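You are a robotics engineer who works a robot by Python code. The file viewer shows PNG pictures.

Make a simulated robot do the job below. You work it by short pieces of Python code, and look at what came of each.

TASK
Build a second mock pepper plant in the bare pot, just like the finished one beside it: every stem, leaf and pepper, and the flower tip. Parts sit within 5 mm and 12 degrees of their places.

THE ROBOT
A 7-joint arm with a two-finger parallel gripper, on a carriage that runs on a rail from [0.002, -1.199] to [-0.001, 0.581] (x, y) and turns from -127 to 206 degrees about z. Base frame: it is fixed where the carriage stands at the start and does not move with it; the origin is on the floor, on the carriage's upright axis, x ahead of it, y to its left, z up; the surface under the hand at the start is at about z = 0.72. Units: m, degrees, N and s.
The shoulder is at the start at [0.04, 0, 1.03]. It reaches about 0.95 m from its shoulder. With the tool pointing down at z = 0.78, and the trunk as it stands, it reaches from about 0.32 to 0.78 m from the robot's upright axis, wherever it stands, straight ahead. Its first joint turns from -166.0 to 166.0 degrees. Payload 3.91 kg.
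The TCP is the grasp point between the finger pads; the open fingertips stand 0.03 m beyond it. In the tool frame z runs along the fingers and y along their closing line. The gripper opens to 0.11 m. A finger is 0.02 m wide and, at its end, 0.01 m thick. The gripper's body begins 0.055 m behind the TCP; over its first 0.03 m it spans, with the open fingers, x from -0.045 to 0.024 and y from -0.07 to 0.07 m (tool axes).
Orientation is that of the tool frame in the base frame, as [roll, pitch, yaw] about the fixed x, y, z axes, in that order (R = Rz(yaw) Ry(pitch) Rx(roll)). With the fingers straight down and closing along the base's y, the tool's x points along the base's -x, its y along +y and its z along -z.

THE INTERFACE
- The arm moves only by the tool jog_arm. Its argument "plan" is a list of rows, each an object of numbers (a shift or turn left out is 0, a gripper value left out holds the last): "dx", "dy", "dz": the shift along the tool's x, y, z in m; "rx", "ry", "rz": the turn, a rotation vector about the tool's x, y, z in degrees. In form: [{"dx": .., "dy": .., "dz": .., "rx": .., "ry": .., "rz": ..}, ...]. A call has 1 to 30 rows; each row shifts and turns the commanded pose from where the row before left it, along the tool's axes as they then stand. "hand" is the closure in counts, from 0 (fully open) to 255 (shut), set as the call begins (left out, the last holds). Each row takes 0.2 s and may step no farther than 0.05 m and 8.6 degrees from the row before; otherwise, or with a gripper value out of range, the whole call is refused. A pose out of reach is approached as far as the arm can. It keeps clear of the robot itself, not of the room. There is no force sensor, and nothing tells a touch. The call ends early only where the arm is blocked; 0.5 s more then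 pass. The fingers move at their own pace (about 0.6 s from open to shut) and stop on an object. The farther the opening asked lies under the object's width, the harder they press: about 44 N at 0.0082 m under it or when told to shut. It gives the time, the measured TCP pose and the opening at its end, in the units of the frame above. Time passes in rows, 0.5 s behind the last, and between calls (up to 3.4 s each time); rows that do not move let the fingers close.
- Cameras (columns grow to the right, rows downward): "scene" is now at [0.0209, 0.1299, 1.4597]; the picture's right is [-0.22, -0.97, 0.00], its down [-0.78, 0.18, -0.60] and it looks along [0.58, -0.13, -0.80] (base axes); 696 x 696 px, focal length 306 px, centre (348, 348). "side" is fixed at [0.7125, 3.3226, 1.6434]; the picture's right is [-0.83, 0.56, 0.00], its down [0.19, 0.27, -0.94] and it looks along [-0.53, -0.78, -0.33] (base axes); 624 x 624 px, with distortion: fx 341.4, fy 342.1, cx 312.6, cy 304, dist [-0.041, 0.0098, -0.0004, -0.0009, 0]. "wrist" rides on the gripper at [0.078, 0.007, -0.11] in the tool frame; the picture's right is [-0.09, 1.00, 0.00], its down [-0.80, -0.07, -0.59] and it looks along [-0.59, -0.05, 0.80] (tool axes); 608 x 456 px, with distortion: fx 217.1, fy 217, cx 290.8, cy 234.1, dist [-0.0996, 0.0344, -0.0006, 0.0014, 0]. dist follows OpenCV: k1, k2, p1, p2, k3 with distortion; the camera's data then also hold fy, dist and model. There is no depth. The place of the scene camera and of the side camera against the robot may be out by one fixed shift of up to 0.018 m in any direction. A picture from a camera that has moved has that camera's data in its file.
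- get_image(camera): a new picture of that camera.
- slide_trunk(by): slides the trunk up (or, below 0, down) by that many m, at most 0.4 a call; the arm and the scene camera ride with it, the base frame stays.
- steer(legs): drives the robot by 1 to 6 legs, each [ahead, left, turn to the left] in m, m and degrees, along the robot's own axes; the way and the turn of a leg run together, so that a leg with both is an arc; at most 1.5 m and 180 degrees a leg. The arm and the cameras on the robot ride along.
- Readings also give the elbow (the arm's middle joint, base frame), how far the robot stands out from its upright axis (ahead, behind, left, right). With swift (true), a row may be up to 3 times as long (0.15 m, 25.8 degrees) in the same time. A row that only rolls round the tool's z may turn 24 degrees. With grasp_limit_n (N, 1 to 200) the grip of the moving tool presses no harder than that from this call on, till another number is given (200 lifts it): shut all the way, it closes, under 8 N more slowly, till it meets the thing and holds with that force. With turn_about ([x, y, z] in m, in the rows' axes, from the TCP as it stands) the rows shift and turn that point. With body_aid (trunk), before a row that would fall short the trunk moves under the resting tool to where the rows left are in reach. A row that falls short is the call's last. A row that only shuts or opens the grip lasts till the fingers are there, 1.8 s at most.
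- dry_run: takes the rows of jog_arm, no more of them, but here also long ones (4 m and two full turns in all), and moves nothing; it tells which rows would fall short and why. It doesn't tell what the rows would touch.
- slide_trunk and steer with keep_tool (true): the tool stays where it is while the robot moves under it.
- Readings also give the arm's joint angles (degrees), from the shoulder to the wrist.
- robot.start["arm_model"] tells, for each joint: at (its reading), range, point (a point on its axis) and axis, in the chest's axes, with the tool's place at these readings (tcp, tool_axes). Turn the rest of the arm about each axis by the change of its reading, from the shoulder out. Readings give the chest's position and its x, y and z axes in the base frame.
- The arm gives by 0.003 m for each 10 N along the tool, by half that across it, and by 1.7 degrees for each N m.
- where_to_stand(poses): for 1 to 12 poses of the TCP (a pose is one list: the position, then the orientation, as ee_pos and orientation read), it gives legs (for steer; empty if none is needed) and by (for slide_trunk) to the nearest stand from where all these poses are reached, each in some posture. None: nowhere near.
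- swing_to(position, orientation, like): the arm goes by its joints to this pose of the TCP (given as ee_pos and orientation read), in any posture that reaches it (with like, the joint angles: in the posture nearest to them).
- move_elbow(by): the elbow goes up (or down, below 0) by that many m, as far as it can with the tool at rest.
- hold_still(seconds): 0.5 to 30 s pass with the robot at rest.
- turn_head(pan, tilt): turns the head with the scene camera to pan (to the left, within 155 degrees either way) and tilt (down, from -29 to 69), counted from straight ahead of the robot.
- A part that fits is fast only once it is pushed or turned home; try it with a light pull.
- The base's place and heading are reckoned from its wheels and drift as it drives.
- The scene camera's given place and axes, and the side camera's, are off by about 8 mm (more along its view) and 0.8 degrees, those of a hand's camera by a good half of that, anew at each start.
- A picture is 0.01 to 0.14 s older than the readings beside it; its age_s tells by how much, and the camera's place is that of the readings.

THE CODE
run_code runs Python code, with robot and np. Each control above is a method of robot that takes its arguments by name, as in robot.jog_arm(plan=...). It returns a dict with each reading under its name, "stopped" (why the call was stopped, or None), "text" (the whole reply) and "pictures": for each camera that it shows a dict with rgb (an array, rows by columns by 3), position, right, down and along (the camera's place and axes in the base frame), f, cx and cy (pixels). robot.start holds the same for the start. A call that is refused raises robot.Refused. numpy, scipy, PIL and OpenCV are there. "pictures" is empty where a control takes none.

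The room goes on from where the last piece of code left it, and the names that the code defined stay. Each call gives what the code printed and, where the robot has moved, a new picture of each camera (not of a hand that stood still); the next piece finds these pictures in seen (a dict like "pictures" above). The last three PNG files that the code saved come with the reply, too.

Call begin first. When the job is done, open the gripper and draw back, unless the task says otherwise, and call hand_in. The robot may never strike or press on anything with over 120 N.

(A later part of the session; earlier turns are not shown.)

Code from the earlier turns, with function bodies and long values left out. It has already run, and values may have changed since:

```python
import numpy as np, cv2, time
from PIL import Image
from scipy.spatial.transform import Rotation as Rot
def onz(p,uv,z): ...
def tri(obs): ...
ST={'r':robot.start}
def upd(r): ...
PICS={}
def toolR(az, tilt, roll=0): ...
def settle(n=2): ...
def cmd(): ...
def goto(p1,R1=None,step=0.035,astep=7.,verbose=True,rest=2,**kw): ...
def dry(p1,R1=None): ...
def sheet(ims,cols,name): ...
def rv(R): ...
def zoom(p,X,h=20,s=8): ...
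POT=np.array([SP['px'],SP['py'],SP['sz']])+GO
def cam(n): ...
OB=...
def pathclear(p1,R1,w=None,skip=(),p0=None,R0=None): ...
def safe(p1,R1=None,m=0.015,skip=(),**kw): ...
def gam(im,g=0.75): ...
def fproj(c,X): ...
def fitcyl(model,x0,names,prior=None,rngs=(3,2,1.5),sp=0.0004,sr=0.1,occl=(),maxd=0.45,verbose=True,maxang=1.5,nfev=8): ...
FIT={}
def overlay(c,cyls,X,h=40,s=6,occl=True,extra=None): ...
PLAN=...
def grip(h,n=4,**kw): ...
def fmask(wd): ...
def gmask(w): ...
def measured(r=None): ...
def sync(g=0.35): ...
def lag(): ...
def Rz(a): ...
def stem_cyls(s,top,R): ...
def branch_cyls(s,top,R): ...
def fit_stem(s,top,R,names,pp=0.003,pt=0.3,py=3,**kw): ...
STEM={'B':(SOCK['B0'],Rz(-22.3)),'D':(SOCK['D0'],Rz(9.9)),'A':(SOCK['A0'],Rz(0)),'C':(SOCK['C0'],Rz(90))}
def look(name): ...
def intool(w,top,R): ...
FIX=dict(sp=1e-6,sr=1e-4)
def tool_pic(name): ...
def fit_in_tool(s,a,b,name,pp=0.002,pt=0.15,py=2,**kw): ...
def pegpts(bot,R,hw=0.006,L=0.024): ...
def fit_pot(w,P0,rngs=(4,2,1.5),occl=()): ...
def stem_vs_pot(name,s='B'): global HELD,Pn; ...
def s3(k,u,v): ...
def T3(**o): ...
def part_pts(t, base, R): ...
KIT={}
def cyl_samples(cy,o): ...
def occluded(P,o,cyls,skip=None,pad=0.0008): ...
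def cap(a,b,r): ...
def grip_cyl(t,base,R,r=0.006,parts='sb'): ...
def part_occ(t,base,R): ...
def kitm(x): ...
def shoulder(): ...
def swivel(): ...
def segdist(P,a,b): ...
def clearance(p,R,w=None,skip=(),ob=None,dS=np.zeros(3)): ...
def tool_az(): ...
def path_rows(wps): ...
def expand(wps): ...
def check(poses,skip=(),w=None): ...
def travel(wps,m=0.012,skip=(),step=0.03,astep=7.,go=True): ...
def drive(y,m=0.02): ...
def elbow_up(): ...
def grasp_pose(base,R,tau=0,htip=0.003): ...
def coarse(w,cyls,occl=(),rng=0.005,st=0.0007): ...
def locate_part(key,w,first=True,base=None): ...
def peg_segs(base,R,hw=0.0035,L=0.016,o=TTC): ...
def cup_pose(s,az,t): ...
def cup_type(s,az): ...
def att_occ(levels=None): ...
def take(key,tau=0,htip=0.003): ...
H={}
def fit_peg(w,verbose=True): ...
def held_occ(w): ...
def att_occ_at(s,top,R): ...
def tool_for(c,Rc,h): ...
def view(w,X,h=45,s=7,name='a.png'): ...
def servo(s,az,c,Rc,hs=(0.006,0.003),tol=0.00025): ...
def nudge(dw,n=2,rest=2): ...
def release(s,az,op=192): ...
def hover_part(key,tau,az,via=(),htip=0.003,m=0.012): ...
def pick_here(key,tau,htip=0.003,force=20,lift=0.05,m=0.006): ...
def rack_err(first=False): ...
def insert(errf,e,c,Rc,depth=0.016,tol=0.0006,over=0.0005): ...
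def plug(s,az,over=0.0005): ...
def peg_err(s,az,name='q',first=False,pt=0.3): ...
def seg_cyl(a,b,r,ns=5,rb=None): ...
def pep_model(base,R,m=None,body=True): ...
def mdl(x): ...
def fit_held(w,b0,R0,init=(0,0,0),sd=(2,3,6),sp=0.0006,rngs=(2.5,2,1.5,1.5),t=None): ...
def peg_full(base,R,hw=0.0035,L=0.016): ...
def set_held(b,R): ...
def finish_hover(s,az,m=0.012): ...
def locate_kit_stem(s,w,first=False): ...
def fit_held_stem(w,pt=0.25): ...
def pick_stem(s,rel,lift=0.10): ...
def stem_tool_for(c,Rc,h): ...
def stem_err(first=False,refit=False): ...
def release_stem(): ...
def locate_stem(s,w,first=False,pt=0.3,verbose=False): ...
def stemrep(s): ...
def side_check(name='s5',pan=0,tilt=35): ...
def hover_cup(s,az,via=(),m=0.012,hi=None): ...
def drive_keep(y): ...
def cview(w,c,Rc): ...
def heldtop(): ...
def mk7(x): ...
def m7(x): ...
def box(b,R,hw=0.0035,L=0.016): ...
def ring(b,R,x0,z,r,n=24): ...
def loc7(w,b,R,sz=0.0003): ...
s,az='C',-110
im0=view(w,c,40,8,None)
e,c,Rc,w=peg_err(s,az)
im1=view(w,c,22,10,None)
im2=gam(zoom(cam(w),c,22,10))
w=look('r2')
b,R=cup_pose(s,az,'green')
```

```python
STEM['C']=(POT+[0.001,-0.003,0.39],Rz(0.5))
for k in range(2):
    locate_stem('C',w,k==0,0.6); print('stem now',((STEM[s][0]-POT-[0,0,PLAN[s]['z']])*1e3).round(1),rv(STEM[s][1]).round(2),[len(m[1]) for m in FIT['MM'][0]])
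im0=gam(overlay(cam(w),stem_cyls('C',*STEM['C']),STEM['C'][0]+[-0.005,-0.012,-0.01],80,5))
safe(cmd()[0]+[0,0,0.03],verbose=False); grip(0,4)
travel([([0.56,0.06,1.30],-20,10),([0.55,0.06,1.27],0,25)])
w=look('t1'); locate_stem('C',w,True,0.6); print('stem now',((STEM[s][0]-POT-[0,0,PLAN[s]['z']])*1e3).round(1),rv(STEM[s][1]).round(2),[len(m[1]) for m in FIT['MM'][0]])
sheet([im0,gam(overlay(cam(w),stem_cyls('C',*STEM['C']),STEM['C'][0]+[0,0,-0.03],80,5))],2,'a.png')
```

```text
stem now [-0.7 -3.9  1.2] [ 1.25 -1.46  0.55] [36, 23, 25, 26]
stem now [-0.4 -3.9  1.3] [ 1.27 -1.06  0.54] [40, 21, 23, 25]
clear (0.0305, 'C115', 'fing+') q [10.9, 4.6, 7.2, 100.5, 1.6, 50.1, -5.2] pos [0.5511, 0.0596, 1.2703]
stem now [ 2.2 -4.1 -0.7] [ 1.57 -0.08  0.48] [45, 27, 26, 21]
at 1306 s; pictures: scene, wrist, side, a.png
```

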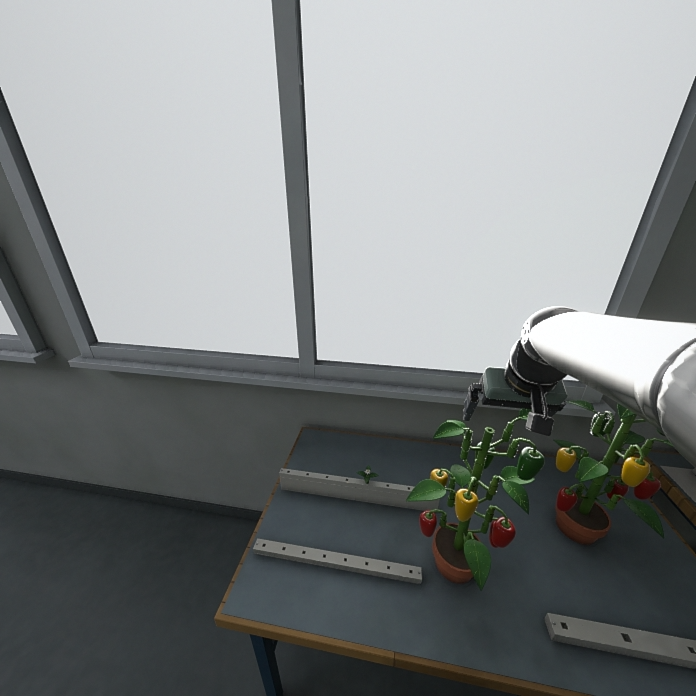

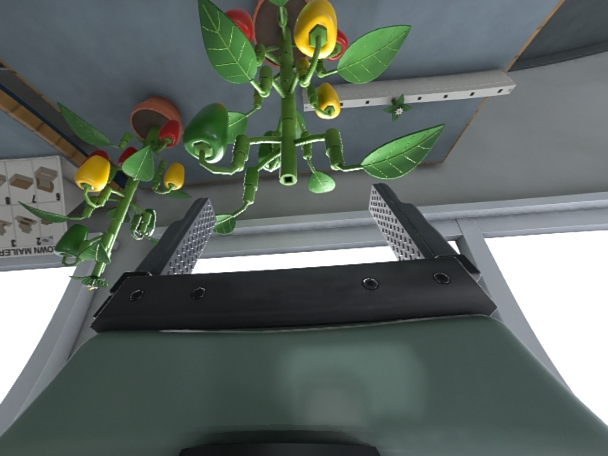

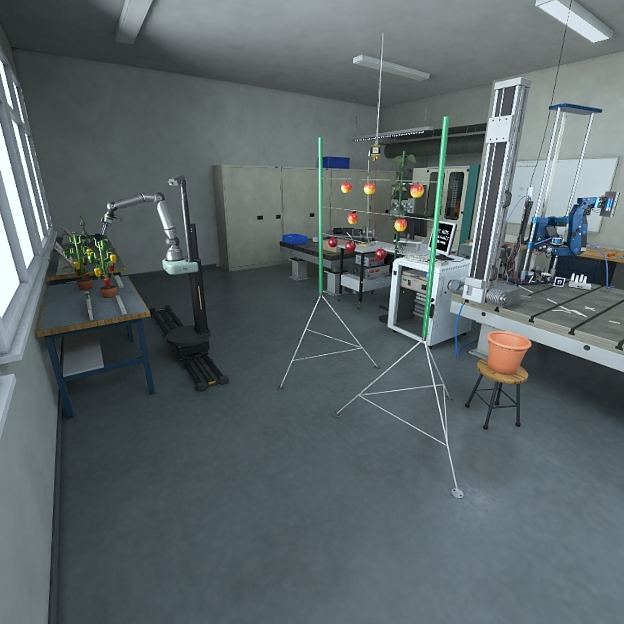

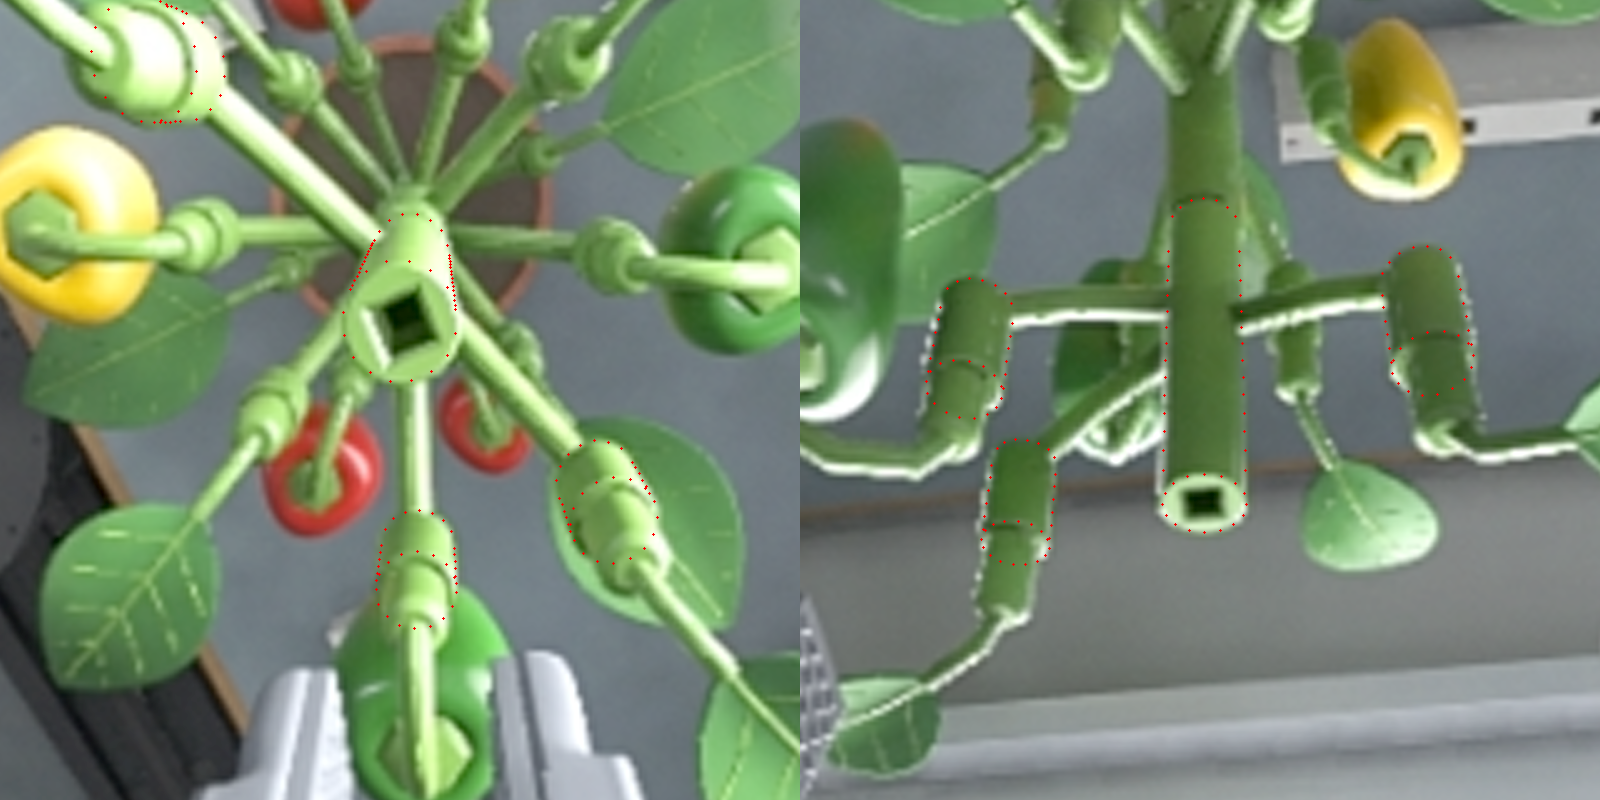

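```python
am=robot.start['arm_model']
from scipy.optimize import least_squares
AT=np.array(am['at']); RNG=np.array(am['range']); PT=np.array(am['point']); AX=np.array(am['axis']); AX/=np.linalg.norm(AX,axis=1)[:,None]
def fk2(q,chest,cax=np.eye(3)):
    Rr=np.eye(3); t=np.zeros(3); pts=[]
    for i in range(7):
        pts.append(Rr@PT[i]+t)
        Ri=Rot.from_rotvec(AX[i]*np.radians(q[i]-AT[i])).as_matrix(); t=t+Rr@(PT[i]-Ri@PT[i]); Rr=Rr@Ri
    p=Rr@np.array(am['tcp'])+t; R=Rr@np.array(am['tool_axes']).T
    return chest+cax.T@p,cax.T@R,chest+np.array(pts)@cax
r=ST['r']; print(fk2(r['joint angles'],np.array(r['chest position']),np.array(r['chest axes']))[0],r['ee_pos'])
def ik2(p,R,chest,q0,wq=0.0003):
    def f(q):
        a,b,_=fk2(q,chest); return np.r_[(a-p)*10,Rot.from_matrix(R.T@b).as_rotvec(),(q-q0)*wq*np.array([0.1,0.1,1,0.1,0.1,0.1,0.1])]
    s=least_squares(f,np.clip(q0,RNG[:,0]+1,RNG[:,1]-1),bounds=(RNG[:,0],RNG[:,1])); a,b,P=fk2(s.x,chest)
    return s.x.round(1),round(np.linalg.norm(a-p)*1e3,1),round(np.linalg.norm(rv(R.T@b)),1),P[3].round(3)
FB=KIT['pep3']['base']; CT=POT+[0,0,0.39]
def side_pose(base,az=0,phi=5,hc=0.014,d=0.019):
    R=toolR(az,90-phi,180); return base+[0,0,hc]-d*R[:,2],R
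print(side_pose(FB)[1])
for by,cz in ((0.45,1.14),(0.52,1.14),(0.45,1.0),(0.52,1.0),(0.52,0.9),(0.3,1.0),(0.3,0.9)):
    ch=np.array([0,by,cz]); print(by,cz)
    for nm,b in (('pick',FB),('mid',np.array([0.66,0.32,1.05])),('place',CT)):
        p,R=side_pose(b); 
        print('  ',nm,[ik2(p,R,ch,np.array(q0,float))[:3] for q0 in ([20,40,0,90,140,60,0],[20,40,0,90,-140,60,0])])
```

```text
[0.5502 0.0602 1.2716] [0.5511, 0.0596, 1.2703]
[[ 0.0872  0.      0.9962]
 [ 0.     -1.      0.    ]
 [ 0.9962  0.     -0.0872]]
0.45 1.14
   pick [(array([ 15.3,  79.8,   0.8,  84.6, 164. ,  69.8,   3.5]), np.float64(0.0), np.float64(0.0)), (array([ -21.4,   97.5,  -50.4,   84.6, -164. ,   69.8,   49.2]), np.float64(0.0), np.float64(0.0))]
   mid [(array([ 18.2,  38.7,   0.1, 122.7, 160.4,  67.4,   6.1]), np.float64(0.0), np.float64(0.0)), (array([ -40.7,  118. ,  -96.1,  122.2, -164. ,   78.9,  110. ]), np.float64(0.9), np.float64(3.7))]
   place [(array([ 48.7,  31.9,  -0.2, 102.5, 117.9,  58.1,  39.4]), np.float64(0.0), np.float64(0.0)), (array([  99.1,   74.7,   88.2,  102.5, -164. ,    2.5,  -91.2]), np.float64(0.0), np.float64(0.0))]
0.52 1.14
   pick [(array([ 22.1,  81.2,   0.2,  79.6, 156.1,  67.2,   7.6]), np.float64(0.0), np.float64(0.0)), (array([ -15.9,  103.4,  -58.6,   79.6, -164. ,   70.6,   57.1]), np.float64(0.0), np.float64(0.0))]
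   mid [(array([ 26.8,  40.6,   0. , 117.7, 150.5,  65.8,  10.5]), np.float64(0.0), np.float64(0.0)), (array([ -29.1,  118. ,  -99.5,  117.4, -164. ,   84.3,  110.8]), np.float64(0.3), np.float64(1.6))]
   place [(array([ 53.3,  38.6,  -0.2,  90.1, 110.8,  59. ,  47.1]), np.float64(0.0), np.float64(0.0)), (array([  53.7,   38.6,    0.3,   90.1,  -69.4,  -58.8, -132.9]), np.float64(0.0), np.float64(0.0))]
0.45 1.0
   pick [(array([ 14.8,  60.3,   0.2,  98.6, 163.7,  64.6,   5.7]), np.float64(0.0), np.float64(0.0)), (array([ -35.6,  107.9,  -81.6,   98.6, -164. ,   64.9,   86.5]), np.float64(0.0), np.float64(0.1))]
   mid [(array([ 18.2,  20.1,   0. , 121.9, 155.9,  49.3,  14.6]), np.float64(0.0), np.float64(0.0)), (array([  78.5,   71.8,   92.4,  121.9, -164. ,   42.4,  -84.3]), np.float64(0.0), np.float64(0.1))]
   place [(array([ 48.7,  21.7,  -0.3,  93.9, 105.3,  51.1,  60.9]), np.float64(0.0), np.float64(0.0)), (array([  48.9,   21.7,    0.1,   93.9,  -74.8,  -51. , -119.2]), np.float64(0.0), np.float64(0.0))]
0.52 1.0
   pick [(array([ 22. ,  61.9,   0.1,  93.8, 155.2,  62.6,   9.9]), np.float64(0.0), np.float64(0.0)), (array([ -26. ,  109.5,  -84.6,   93.8, -164. ,   69.2,   87.8]), np.float64(0.0), np.float64(0.1))]
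   mid [(array([ 26.8,  23.1,   0. , 116.9, 144.3,  50.3,  22.1]), np.float64(0.0), np.float64(0.0)), (array([  84.5,   73.5,   91.9,  116.8, -164. ,   31.7,  -87.3]), np.float64(0.0), np.float64(0.0))]
   place [(array([53.3, 29.8, -0.3, 81.2, 99.4, 54.4, 67.7]), np.float64(0.0), np.float64(0.0)), (array([  53.7,   29.8,    0.3,   81.2,  -80.8,  -54.1, -112.3]), np.float64(0.0), np.float64(0.0))]
0.52 0.9
   pick [(array([ 22. ,  49.4,   0.1,  98.7, 153.2,  55.7,  13.8]), np.float64(0.0), np.float64(0.0)), (array([  68.5,  114.3,  103.2,   98.6, -164. ,   31.5, -131.2]), np.float64(0.0), np.float64(0.1))]
   mid [(array([ 26.8,  13.9,  -0. , 111.2, 134.5,  39. ,  35.9]), np.float64(0.0), np.float64(0.0)), (array([  87.3,   50. ,   90. ,  111.2, -164. ,   20.7,  -64.8]), np.float64(0.0), np.float64(0.0))]
   place [(array([53.2, 27.5, -0.5, 68.7, 88.6, 53.4, 85.9]), np.float64(0.0), np.float64(0.0)), (array([ 53.7,  27.5,   0.4,  68.7, -91.7, -53.1, -94.1]), np.float64(0.0), np.float64(0.0))]
0.3 1.0
   pick [(array([ 47.2,  97.5,  71.9, 102. , 164. ,  57.5, -74.1]), np.float64(0.1), np.float64(0.2)), (array([ -45.9,   84.3,  -59.5,  102. , -164. ,   57.5,   56. ]), np.float64(0.0), np.float64(0.2))]
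   mid [(array([-65. ,  57.1, -85.1, 125.6, 164. ,  54.9,  66.6]), np.float64(0.0), np.float64(0.1)), (array([  54.7,   40.2,   72.2,  125.5, -164. ,   54.9,  -47.2]), np.float64(0.0), np.float64(0.2))]
   place [(array([ 35. ,   7.6,  -0.1, 113.5, 121.2,  42.1,  47.3]), np.float64(0.0), np.float64(0.0)), (array([ 101.2,   47.9,   97.2,  113.5, -164. ,   12.3,  -62.9]), np.float64(0.0), np.float64(0.0))]
0.3 0.9
   pick [(array([  48.2,  118. ,   99.4,  106.1,  164. ,   55.2, -108.1]), np.float64(1.7), np.float64(6.9)), (array([ -47.1,   70.5,  -59.2,  106.1, -164. ,   54. ,   46.4]), np.float64(1.7), np.float64(6.7))]
   mid [(array([-67.2,  22.1, -75.9, 119.6, 164. ,  34.4,  34.2]), np.float64(0.0), np.float64(0.1)), (array([  48.2,   13. ,   56.9,  119.6, -164. ,   34.4,  -23.5]), np.float64(0.0), np.float64(0.1))]
   place [(array([ 35. ,   3.1,  -0.2, 102.4, 103.1,  36.1,  70.4]), np.float64(0.0), np.float64(0.0)), (array([ -74.4,  -35. ,  -80.1,  102.4, -164. ,   -0.6,  -50.5]), np.float64(0.0), np.float64(0.0))]
at 1306 s; pictures: none, as the robot has not moved
```

```python
travel([([0.48,0.10,1.33],0,5)])
drive(0.52)
grip(186,3)
travel([([0.52,0.52,1.22],-80,0),([0.52,0.52,1.20],-150,0)])
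upd(robot.slide_trunk(by=-0.09)); settle(); sync(1.0); print(cmd()[0],ST['r']['joint angles'],ST['r']['chest position'])
ch=np.array(ST['r']['chest position']); q=np.array(ST['r']['joint angles']); p0=cmd()[0]; p1=np.array([0.70,0.55,1.05])
for s_ in np.linspace(0,1,9)[1:]:
    q,ep,er,E=ik2(p0+(p1-p0)*s_,toolR(30,85*s_,180),ch,q); print(q,ep,er)
print(dry(p1,toolR(30,85,180)))
```

```text
clear (0.04, 'C115', 'fing+') q [7.3, 3.6, 9.4, 89.5, -0.9, 82.2, 1.0] pos [0.4805, 0.1026, 1.3284]
base [0.002, 0.5187, -1.1] (0.1045, 'C115', 'fing-')
clear (0.3383, 'C115', 'arm') q [-6.5, 14.5, -6.3, 96.3, 1.9, 69.4, 148.4] pos [0.5203, 0.5206, 1.2017]
[0.5205 0.5198 1.1115] [-5.4, 14.5, -5.0, 96.3, 1.6, 69.3, 148.6] [-0.0002, 0.5185, 1.0509]
[ -2.5  13.4  -5.   99.7   8.   58.1 144.1] 0.0 0.0
[ -0.7  13.1  -5.  103.2  17.6  47.2 136. ] 0.0 0.0
[  1.   13.7  -4.9 106.6  32.5  37.4 122.3] 0.0 0.0
[  2.6  15.4  -4.8 109.6  55.8  30.9  99.9] 0.0 0.0
[  3.8  18.4  -4.7 111.8  85.2  30.9  71.5] 0.0 0.0
[  4.6  22.9  -4.7 112.8 109.2  37.7  48.5] 0.0 0.0
[  4.8  28.5  -4.7 112.1 124.5  48.3  34.5] 0.0 0.0
[  4.6  35.2  -4.7 109.6 134.1  60.1  26.7] 0.0 0.0
every row is in reach
at 1323 s; pictures: scene, wrist, side
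```

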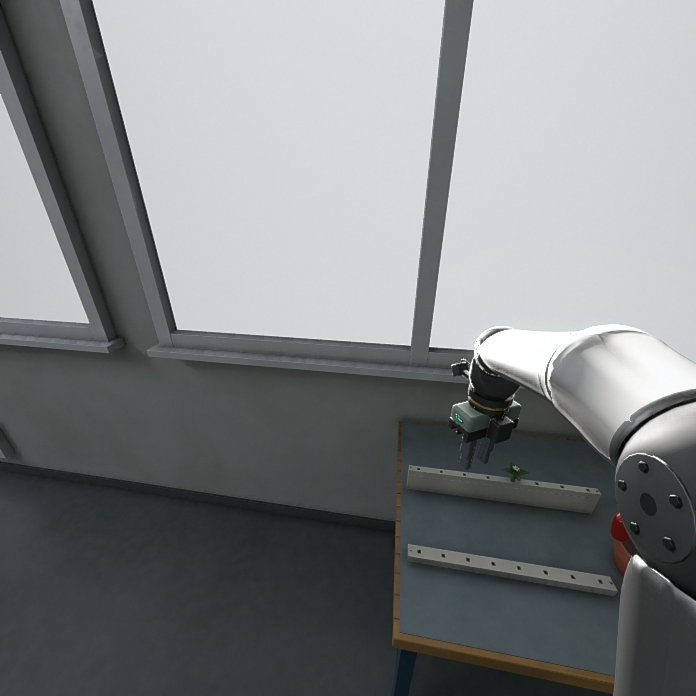

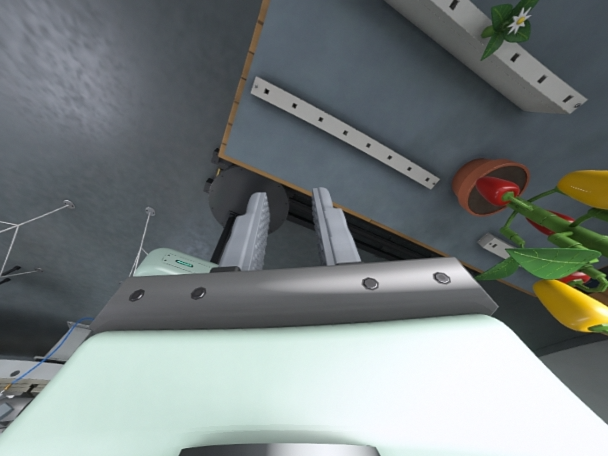

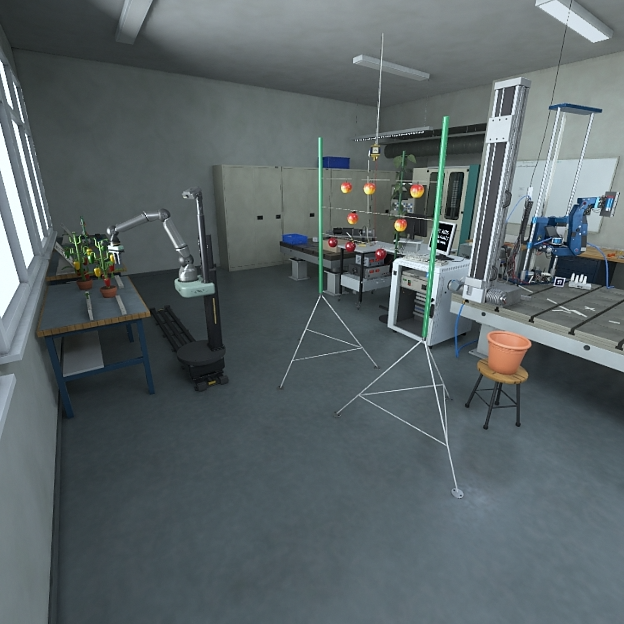

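```python
r=safe(p1,toolR(30,85,180),step=0.02,astep=4); sync(1.0)
p,R=side_pose(FB,10,10); r=safe(p+[-0.07,0.02,0.09],R,step=0.02,astep=4); sync(1.0)
w=look('f0')
upd(robot.turn_head(pan=-10,tilt=45))
sheet([gam(overlay(cam(w),[grip_cyl('flower',FB,np.eye(3),0.006)],FB+[0,0,0.02],60,7))],1,'a.png')
```

```text
t 1328.1 pos [0.7006, 0.55, 1.0497] ori [176.2, -84.8, 33.7] w 0.0299 q [23.9, 36.7, 21.3, 109.5, 131.8, 50.3, 16.1] base [0.002, 0.5187, -1.1] chestz 1.0489 stopped None
t 1331.3 pos [0.6699, 0.3347, 0.9069] ori [-179.1, -80.1, 9.1] w 0.0299 q [34.9, 50.9, 11.5, 108.3, 136.8, 58.2, 7.9] base [-0.0011, 0.517, -1.3] chestz 1.0486 stopped None
at 1332 s; pictures: scene, wrist, side, a.png
```

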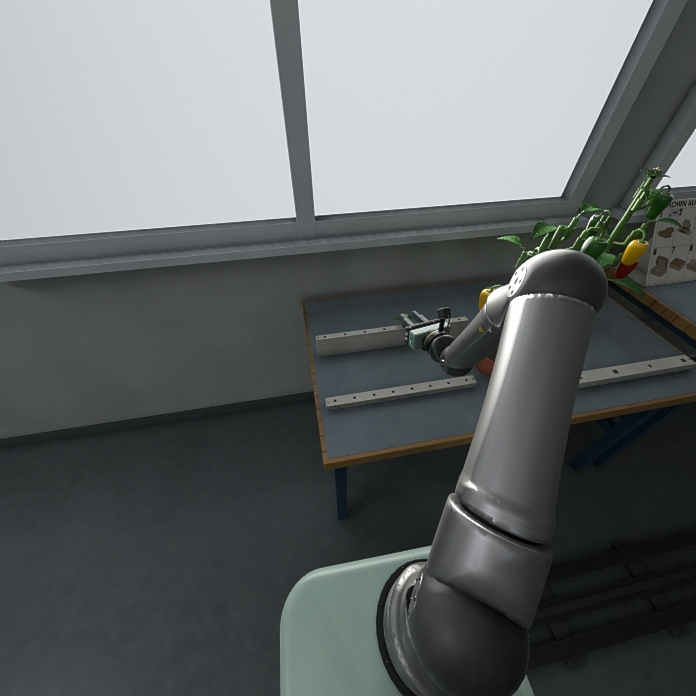

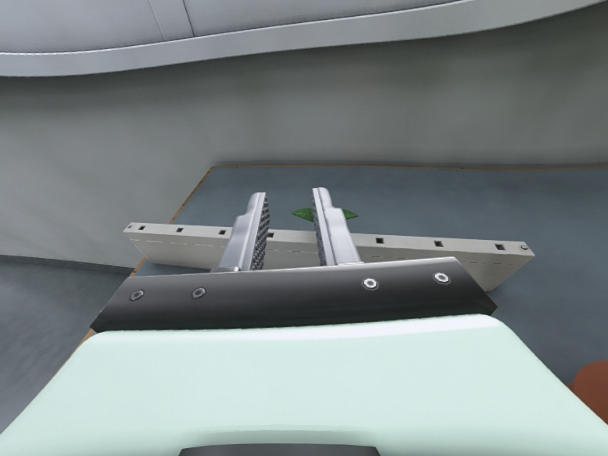

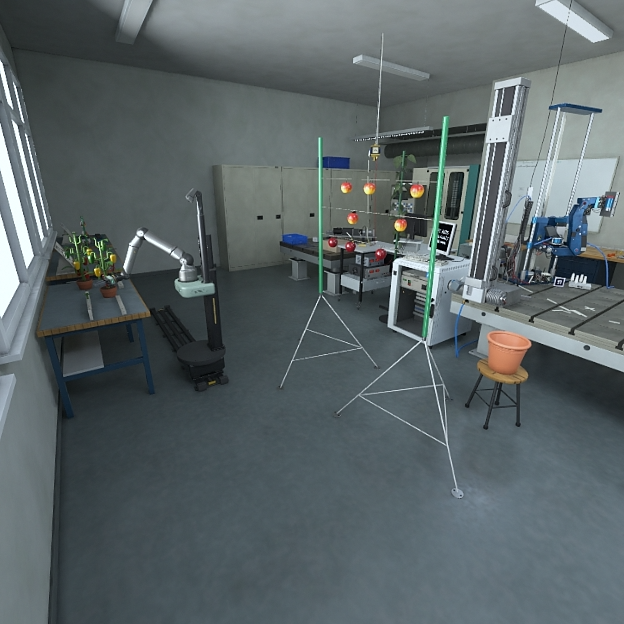

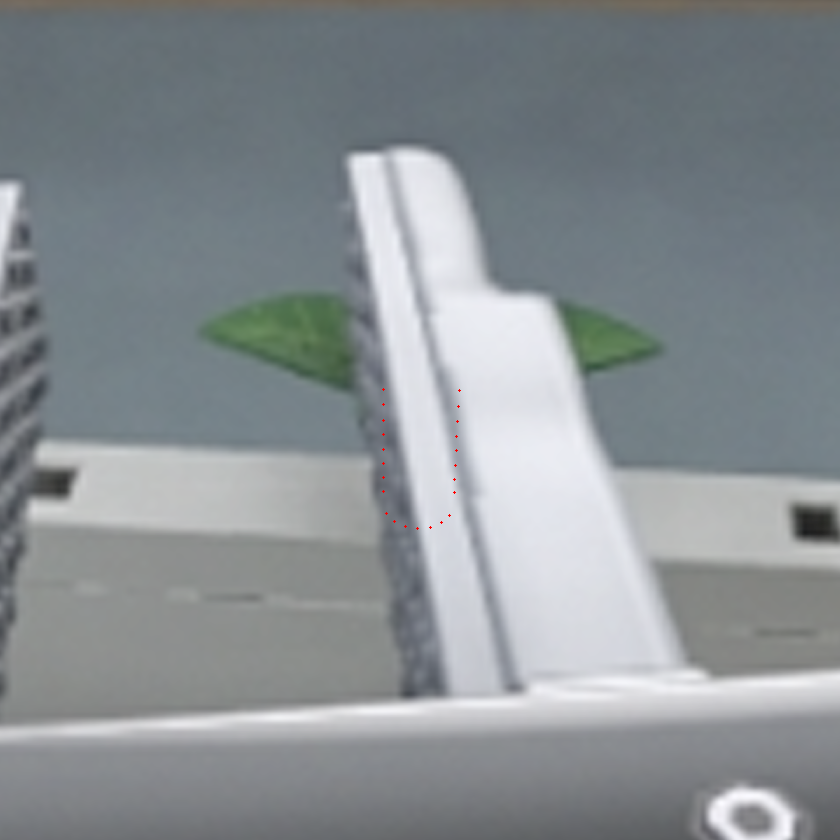

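```python
print(clearance(*cmd()),np.degrees(swivel()))
elbow_up()
p,R=side_pose(FB,0,5); names=[]
for i,dp in enumerate([[-0.07,0.05,0.012],[-0.065,-0.025,0.008],[-0.055,0,0.003]]):
    print(pathclear(p+dp,R)); r=safe(p+dp,R,m=0.012,step=0.015,astep=3,rest=3); look(f'f{i}'); names.append(f'f{i}')
sheet([gam(overlay(cam(n),[grip_cyl('flower',FB,np.eye(3),0.006)],FB+[0,0,0.022],48,6)) for n in names],3,'a.png')
```

```text
(0.0436, 'D110', 'body2') -9.155917138560518
swivel -9 [34.9, 50.9, 11.5, 108.3, 136.9, 58.1, 7.9]
(0.028, 'pep3', 'fing+')
t 1335.1 pos [0.6703, 0.3701, 0.8283] ori [-178.6, -85.0, -1.3] w 0.0299 q [29.5, 63.2, 13.4, 108.1, 156.1, 71.6, -7.1] base [-0.0011, 0.5169, -1.3] chestz 1.0486 stopped None
(0.0204, 'pep3', 'fing-')
t 1337.0 pos [0.6773, 0.2954, 0.8233] ori [-178.6, -85.0, -1.3] w 0.0299 q [34.5, 65.0, 10.3, 100.9, 147.7, 67.9, -0.2] base [-0.0011, 0.5169, -1.3] chestz 1.0486 stopped None
(0.015, 'pep3', 'fing+')
t 1338.1 pos [0.6857, 0.3199, 0.8175] ori [175.8, -84.9, 4.3] w 0.0299 q [32.3, 65.8, 11.4, 101.0, 150.7, 68.0, -2.8] base [-0.0011, 0.5169, -1.3] chestz 1.0486 stopped None
at 1338 s; pictures: scene, wrist, side, a.png
```

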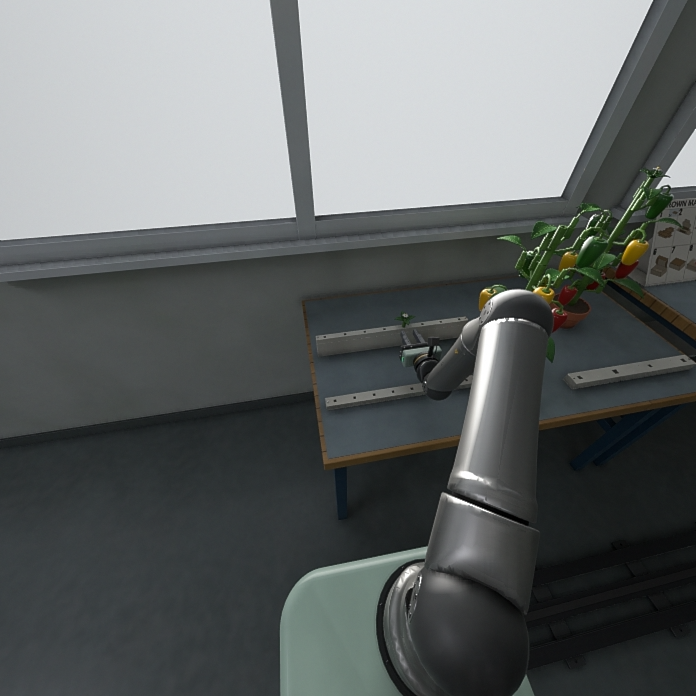

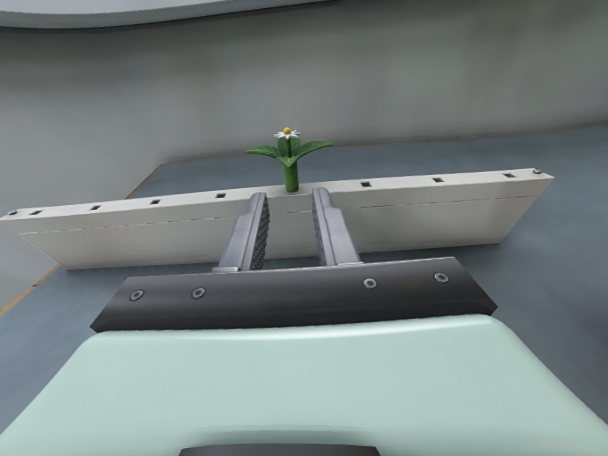

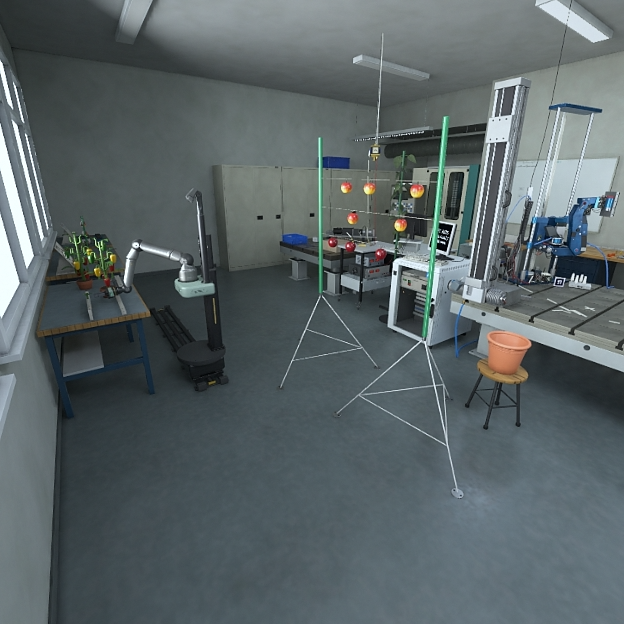

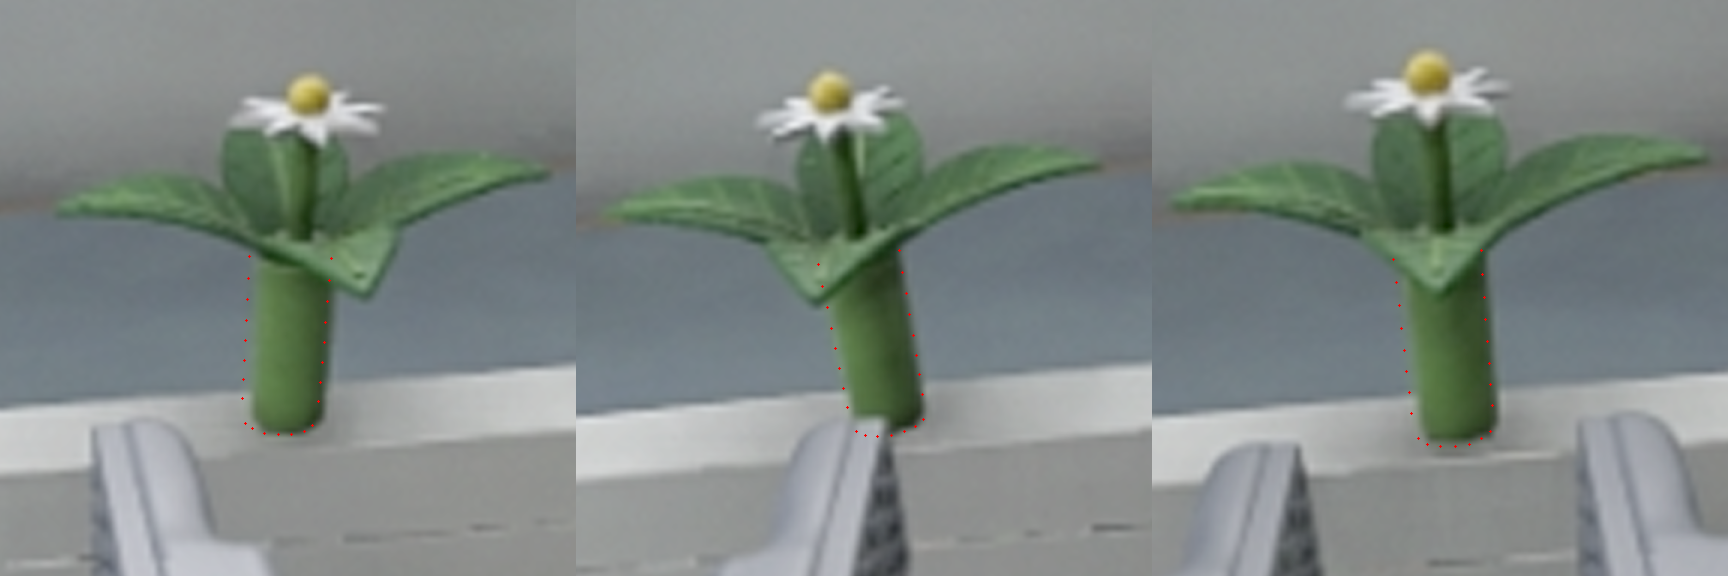

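```python
def ball(w,X,c=None,h=8):
    c=c or cam(w); w=PICS[w] if isinstance(w,str) else w; u,v=fproj(c,np.atleast_2d(X))[0]; u0,v0=int(round(u)),int(round(v)); im=w['rgb'][v0-h:v0+h+1,u0-h:u0+h+1].astype(float)
    y=np.clip((im[...,0]+im[...,1])/2-im[...,2]-18,0,45)*(im[...,0]>0.85*im[...,1]); vv,uu=np.mgrid[v0-h:v0+h+1,u0-h:u0+h+1]
    return np.array([(y*uu).sum(),(y*vv).sum()])/y.sum()
x=fitcyl(lambda x:[grip_cyl('flower',FB+x[:3],np.eye(3),0.0057+x[3])],np.zeros(4),names,prior=[0.003,0.003,0.001,0.0005],occl=[dict(top=FB+[0,0,0.045],ax=np.array([0,0,1.]),r=0.035,h=0.008,parts='')],rngs=(2.5,2,1.5))
print(x*1e3,FIT['sd']*1e3,FIT['dev']); FB1=FB+x[:3]
for n in names: print(ball(n,FB1+[0,0,0.052]),fproj(cam(n),np.atleast_2d(FB1+[0,0,0.052])),fproj(cam(n),np.atleast_2d(FB+[0,0,0.022])))
sheet([gam(overlay(FIT['cams'][n],FIT['cyls'],FB+[0,0,0.022],48,6)) for n in names],3,'a.png')
```

```text
fit n 47 med px 0.103
[-0.7642 -0.9747  0.462  -0.1697] [1.2331 0.3173 0.7033 0.0769] [[ 0.0001  0.0001  0.0001  0.0001 -0.0006  0.0005]
 [-0.     -0.0002 -0.0001 -0.0004  0.0003 -0.0007]
 [-0.0001  0.0001 -0.0001  0.0001  0.0005  0.0003]]
[347.7213 132.9706] [[348.1309 130.8286]] [[344.445  165.1215]]
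[255.7338 137.5644] [[256.4503 135.5438]] [[261.6914 170.1229]]
[286.5613 130.4129] [[286.5246 128.6043]] [[288.7703 166.1718]]
at 1338 s; pictures: a.png
```

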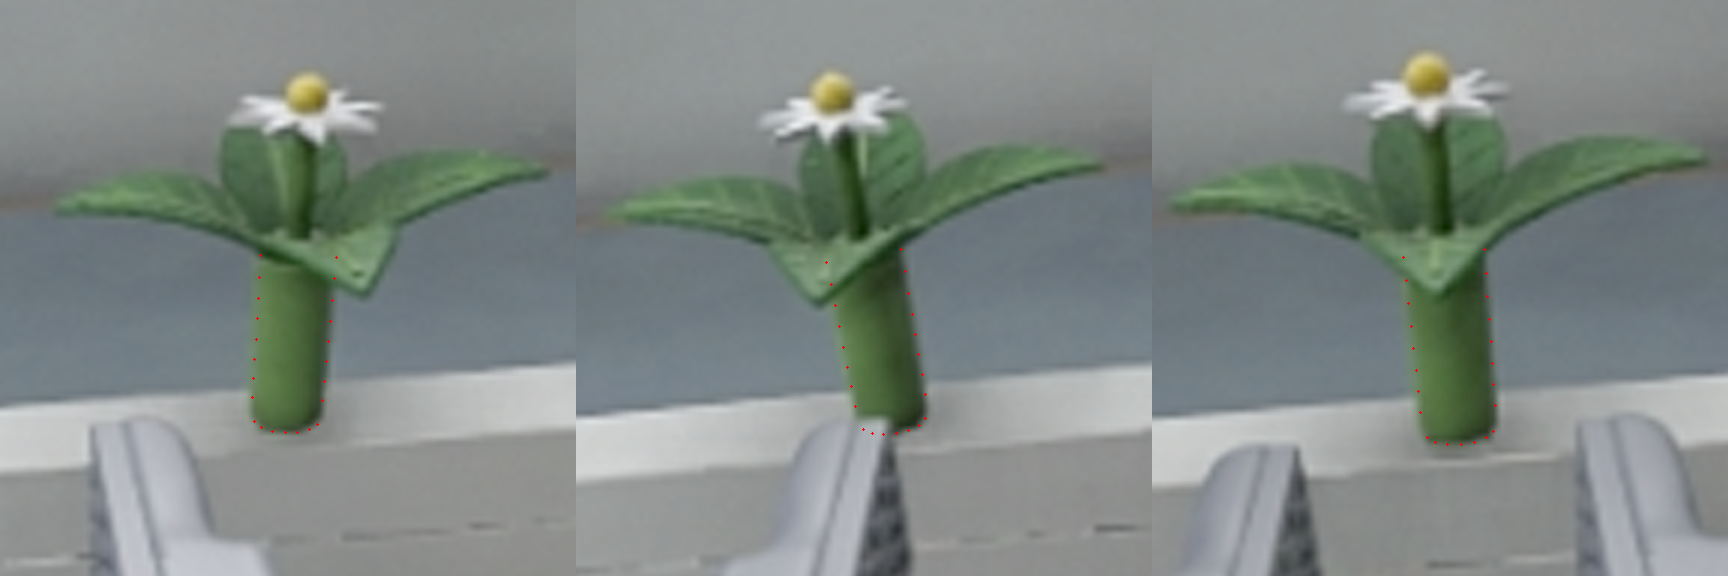

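```python
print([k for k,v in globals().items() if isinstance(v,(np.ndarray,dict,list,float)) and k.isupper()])
def holes(w,guess,c=None,h=7):
    c=c or cam(w); w=PICS[w] if isinstance(w,str) else w; g=w['rgb'].astype(float).mean(2); m=gmask(w); out=[]
    for k,X in guess:
        u,v=fproj(c,np.atleast_2d(X))[0]; u0,v0=int(round(u)),int(round(v))
        if not(h+2<u0<605-h and h<v0<450-h) or m[v0-5:v0+6,u0-h:u0+h+1].any(): continue
        cs=fproj(c,np.array([X+[sx*0.0062,sy*0.0075,0] for sx,sy in ((-1,-1),(-1,1),(1,1),(1,-1))])); M=np.zeros(g.shape,np.uint8); cv2.fillConvexPoly(M,np.round(cs*16).astype(np.int32),1,shift=4)
        vv,uu=np.nonzero(M); val=g[vv,uu]; hi=np.percentile(val,85); lo=np.percentile(val,5); wt=np.clip((hi-val)/(hi-lo)*1.6-0.3,0,1)
        out.append((k,np.array([(wt*uu).sum(),(wt*vv).sum()])/wt.sum()))
    return out
HO={}
for n in names:
    HO[n]=holes(n,[(k,FB1+[0,0.06*k,0]) for k in (-3,-2,-1,1,2,3,4)]); print(n,[(k,onz(cam(n),uv,0.8).round(4).tolist()) for k,uv in HO[n]])
c=cam('f2'); Image.fromarray(gam(overlay(c,[],FB1,280,3,extra=np.array([FB1+[0,0.06*k,0] for k in range(-3,5)])))[600:1100]).save('a.png')
```

```text
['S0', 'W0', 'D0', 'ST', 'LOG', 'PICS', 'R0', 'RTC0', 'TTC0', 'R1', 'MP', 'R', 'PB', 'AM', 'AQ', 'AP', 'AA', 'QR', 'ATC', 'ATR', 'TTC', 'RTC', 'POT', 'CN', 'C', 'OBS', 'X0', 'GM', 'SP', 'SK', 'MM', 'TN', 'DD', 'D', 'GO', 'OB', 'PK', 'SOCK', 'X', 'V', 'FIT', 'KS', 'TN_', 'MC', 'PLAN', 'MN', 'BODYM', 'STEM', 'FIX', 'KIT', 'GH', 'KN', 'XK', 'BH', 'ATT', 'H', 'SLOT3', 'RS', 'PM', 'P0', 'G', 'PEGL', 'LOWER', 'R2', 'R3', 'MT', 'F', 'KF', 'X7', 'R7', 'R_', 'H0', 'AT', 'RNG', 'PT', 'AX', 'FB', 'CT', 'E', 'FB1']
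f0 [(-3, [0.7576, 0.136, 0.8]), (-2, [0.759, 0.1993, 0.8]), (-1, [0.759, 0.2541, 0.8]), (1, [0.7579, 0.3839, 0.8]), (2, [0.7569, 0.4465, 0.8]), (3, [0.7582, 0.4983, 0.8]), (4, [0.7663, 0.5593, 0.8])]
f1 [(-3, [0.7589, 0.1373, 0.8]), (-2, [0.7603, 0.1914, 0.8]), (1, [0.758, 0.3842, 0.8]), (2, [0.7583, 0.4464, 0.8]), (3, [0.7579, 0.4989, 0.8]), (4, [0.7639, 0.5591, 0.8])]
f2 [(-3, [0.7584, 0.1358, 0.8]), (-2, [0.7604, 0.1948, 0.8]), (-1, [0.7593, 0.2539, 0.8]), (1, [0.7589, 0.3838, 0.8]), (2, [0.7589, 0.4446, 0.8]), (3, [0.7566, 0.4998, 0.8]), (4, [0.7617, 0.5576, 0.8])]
at 1338 s; pictures: a.png
```

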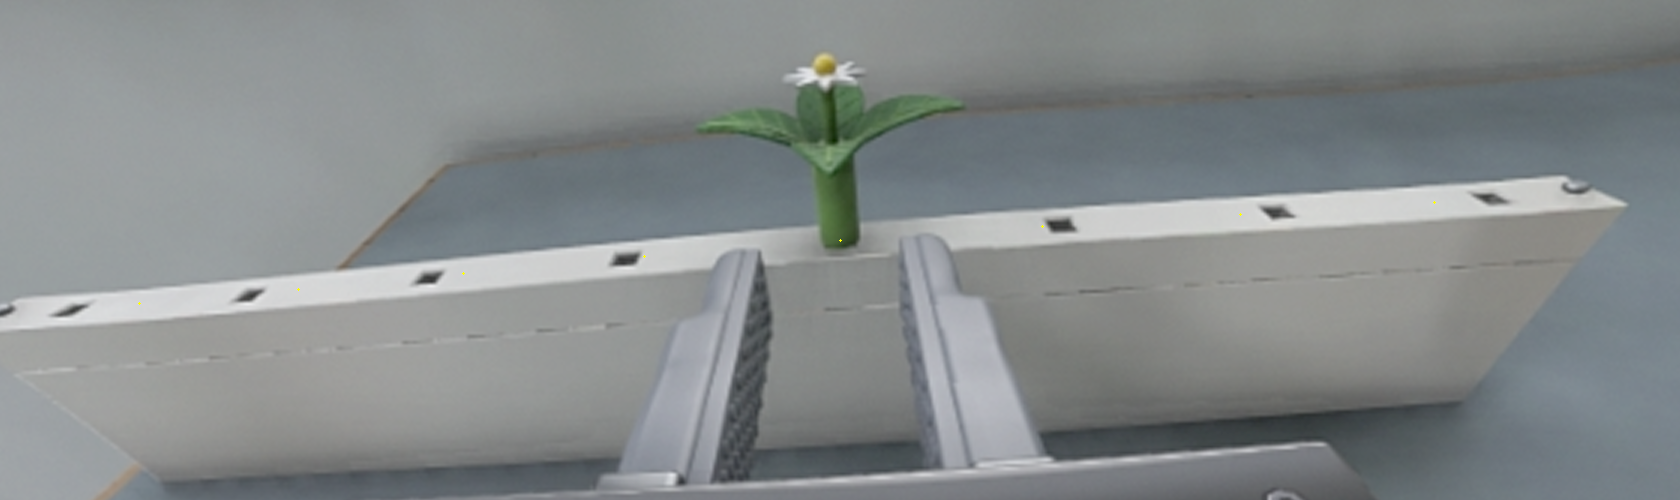

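```python
def rackfit(ns,pitch=None,X0_=None,ks=(-3,-2,-1,1,2,3),verbose=True):
    X0_=FB1 if X0_ is None else X0_; ob=[]
    for it in range(2):
        ob=[(n,k,uv) for n in ns for k,uv in holes(n,[(k,X0_+[-0.0002*k,0.066*k,0]) for k in ks])]
        cs={n if isinstance(n,str) else n['name']:cam(n) for n in ns}; nm=lambda n:n if isinstance(n,str) else n['name']
        def f(x):
            pt=pitch or x[4]; dv=np.array([-np.sin(x[3]),np.cos(x[3]),x[5]])
            return np.r_[np.concatenate([fproj(cs[nm(n)],np.atleast_2d(x[:3]+dv*pt*k))[0]-uv for n,k,uv in ob]),(x[4]-0.066)*10,x[5]*30]
        s=least_squares(f,np.r_[X0_,0,0.066,0],loss='soft_l1',f_scale=0.3); X0_=s.x[:3]
    if verbose: print('rack',s.x.round(5),'n',len(ob),'rms',np.sqrt(np.mean(s.fun**2)).round(2))
    return s.x
rackfit(names)
for n in names: rackfit([n],0.066)
for n in ('g0','g1','g2'): print(n,[(k,onz(cam(n),uv,0.8).round(4).tolist()) for k,uv in holes(n,[(k,FB1+[0,0.066*k,0]) for k in (-3,-2,-1,1,2,3,4)])])
Xb,res=tri([(cam(n),ball(n,FB1+[0,0,0.050])) for n in names]); print(Xb,res)
```

```text
rack [ 0.7576  0.3193  0.8006  0.0032  0.0653 -0.0023] n 17 rms 0.22
rack [ 0.7595  0.319   0.7994  0.0022  0.066  -0.0037] n 6 rms 0.07
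rack [ 0.7596  0.3197  0.7995  0.0037  0.066  -0.003 ] n 5 rms 0.06
rack [0.7595 0.3191 0.7998 0.0032 0.066  0.0003] n 6 rms 0.07
g0 [(2, [0.758, 0.4525, 0.8]), (3, [0.7578, 0.518, 0.8])]
g1 []
g2 [(-3, [0.7598, 0.1233, 0.8]), (-2, [0.7592, 0.1889, 0.8]), (-1, [0.7594, 0.2548, 0.8]), (4, [0.7578, 0.5837, 0.8])]
[0.758  0.3194 0.8511] [[0.2, -0.2], [0.3, -0.0], [-0.5, 0.3]]
at 1338 s; pictures: none, as the robot has not moved
```

```python
FB1=np.array([0.759,0.3193,0.7999]); KIT['pep3']['base']=FB1.copy(); OB['pep3']=part_pts('flower',FB1,np.eye(3))
p,R=side_pose(FB1,0.2,5); print(pathclear(p,R),pathclear(p,R,skip=('pep3','prack')))
def locF(w,b):
    x=rackfit([w['name']],0.0659,b); bb=x[:3].copy()
    oc=[dict(top=bb+[0,0,0.045],ax=np.array([0,0,1.]),r=0.035,h=0.012,parts='')]
    y=fitcyl(lambda y:[grip_cyl('flower',bb+y,np.eye(3),0.0056)],np.zeros(3),[w],prior=[0.0004,0.001,0.0004],occl=oc,rngs=(2,1.5),verbose=False,**FIX)
    print(' grip vs rack',(y*1e3).round(2),[len(m[1]) for m in FIT['MM'][0]]); return bb+y
goto(p+[-0.028,0,0.002],R,step=0.007,verbose=False,rest=3); w=look('p1'); b=locF(w,FB1); im0=gam(overlay(cam(w),FIT['cyls'],b+[0,0,0.022],60,6))
p,R=side_pose(b,0.2,5); print((p-cmd()[0])*1e3)
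goto(p+[-0.003,0,0.0005],R,step=0.005,verbose=False,rest=3); w=look('p2'); b=locF(w,b); p,R=side_pose(b,0.2,5); print((p-cmd()[0])*1e3)
sheet([im0,gam(overlay(cam(w),FIT['cyls'],b+[0,0,0.022],60,6))],2,'a.png')
```

```text
(0.0031, 'prack', 'fing+') (0.0295, 'lrack', 'arm')
rack [ 0.7595  0.3189  0.7992  0.0028  0.066  -0.0042] n 6 rms 0.09
 grip vs rack [ 0.16 -0.21  0.27] [13]
[28.5132 -0.5225 -2.7792]
rack [ 0.7588  0.3189  0.7989  0.0031  0.066  -0.0032] n 6 rms 0.1
 grip vs rack [ 0.21 -0.1   0.28] [9]
[ 1.8982  0.0851 -1.1278]
at 1342 s; pictures: scene, wrist, side, a.png
```

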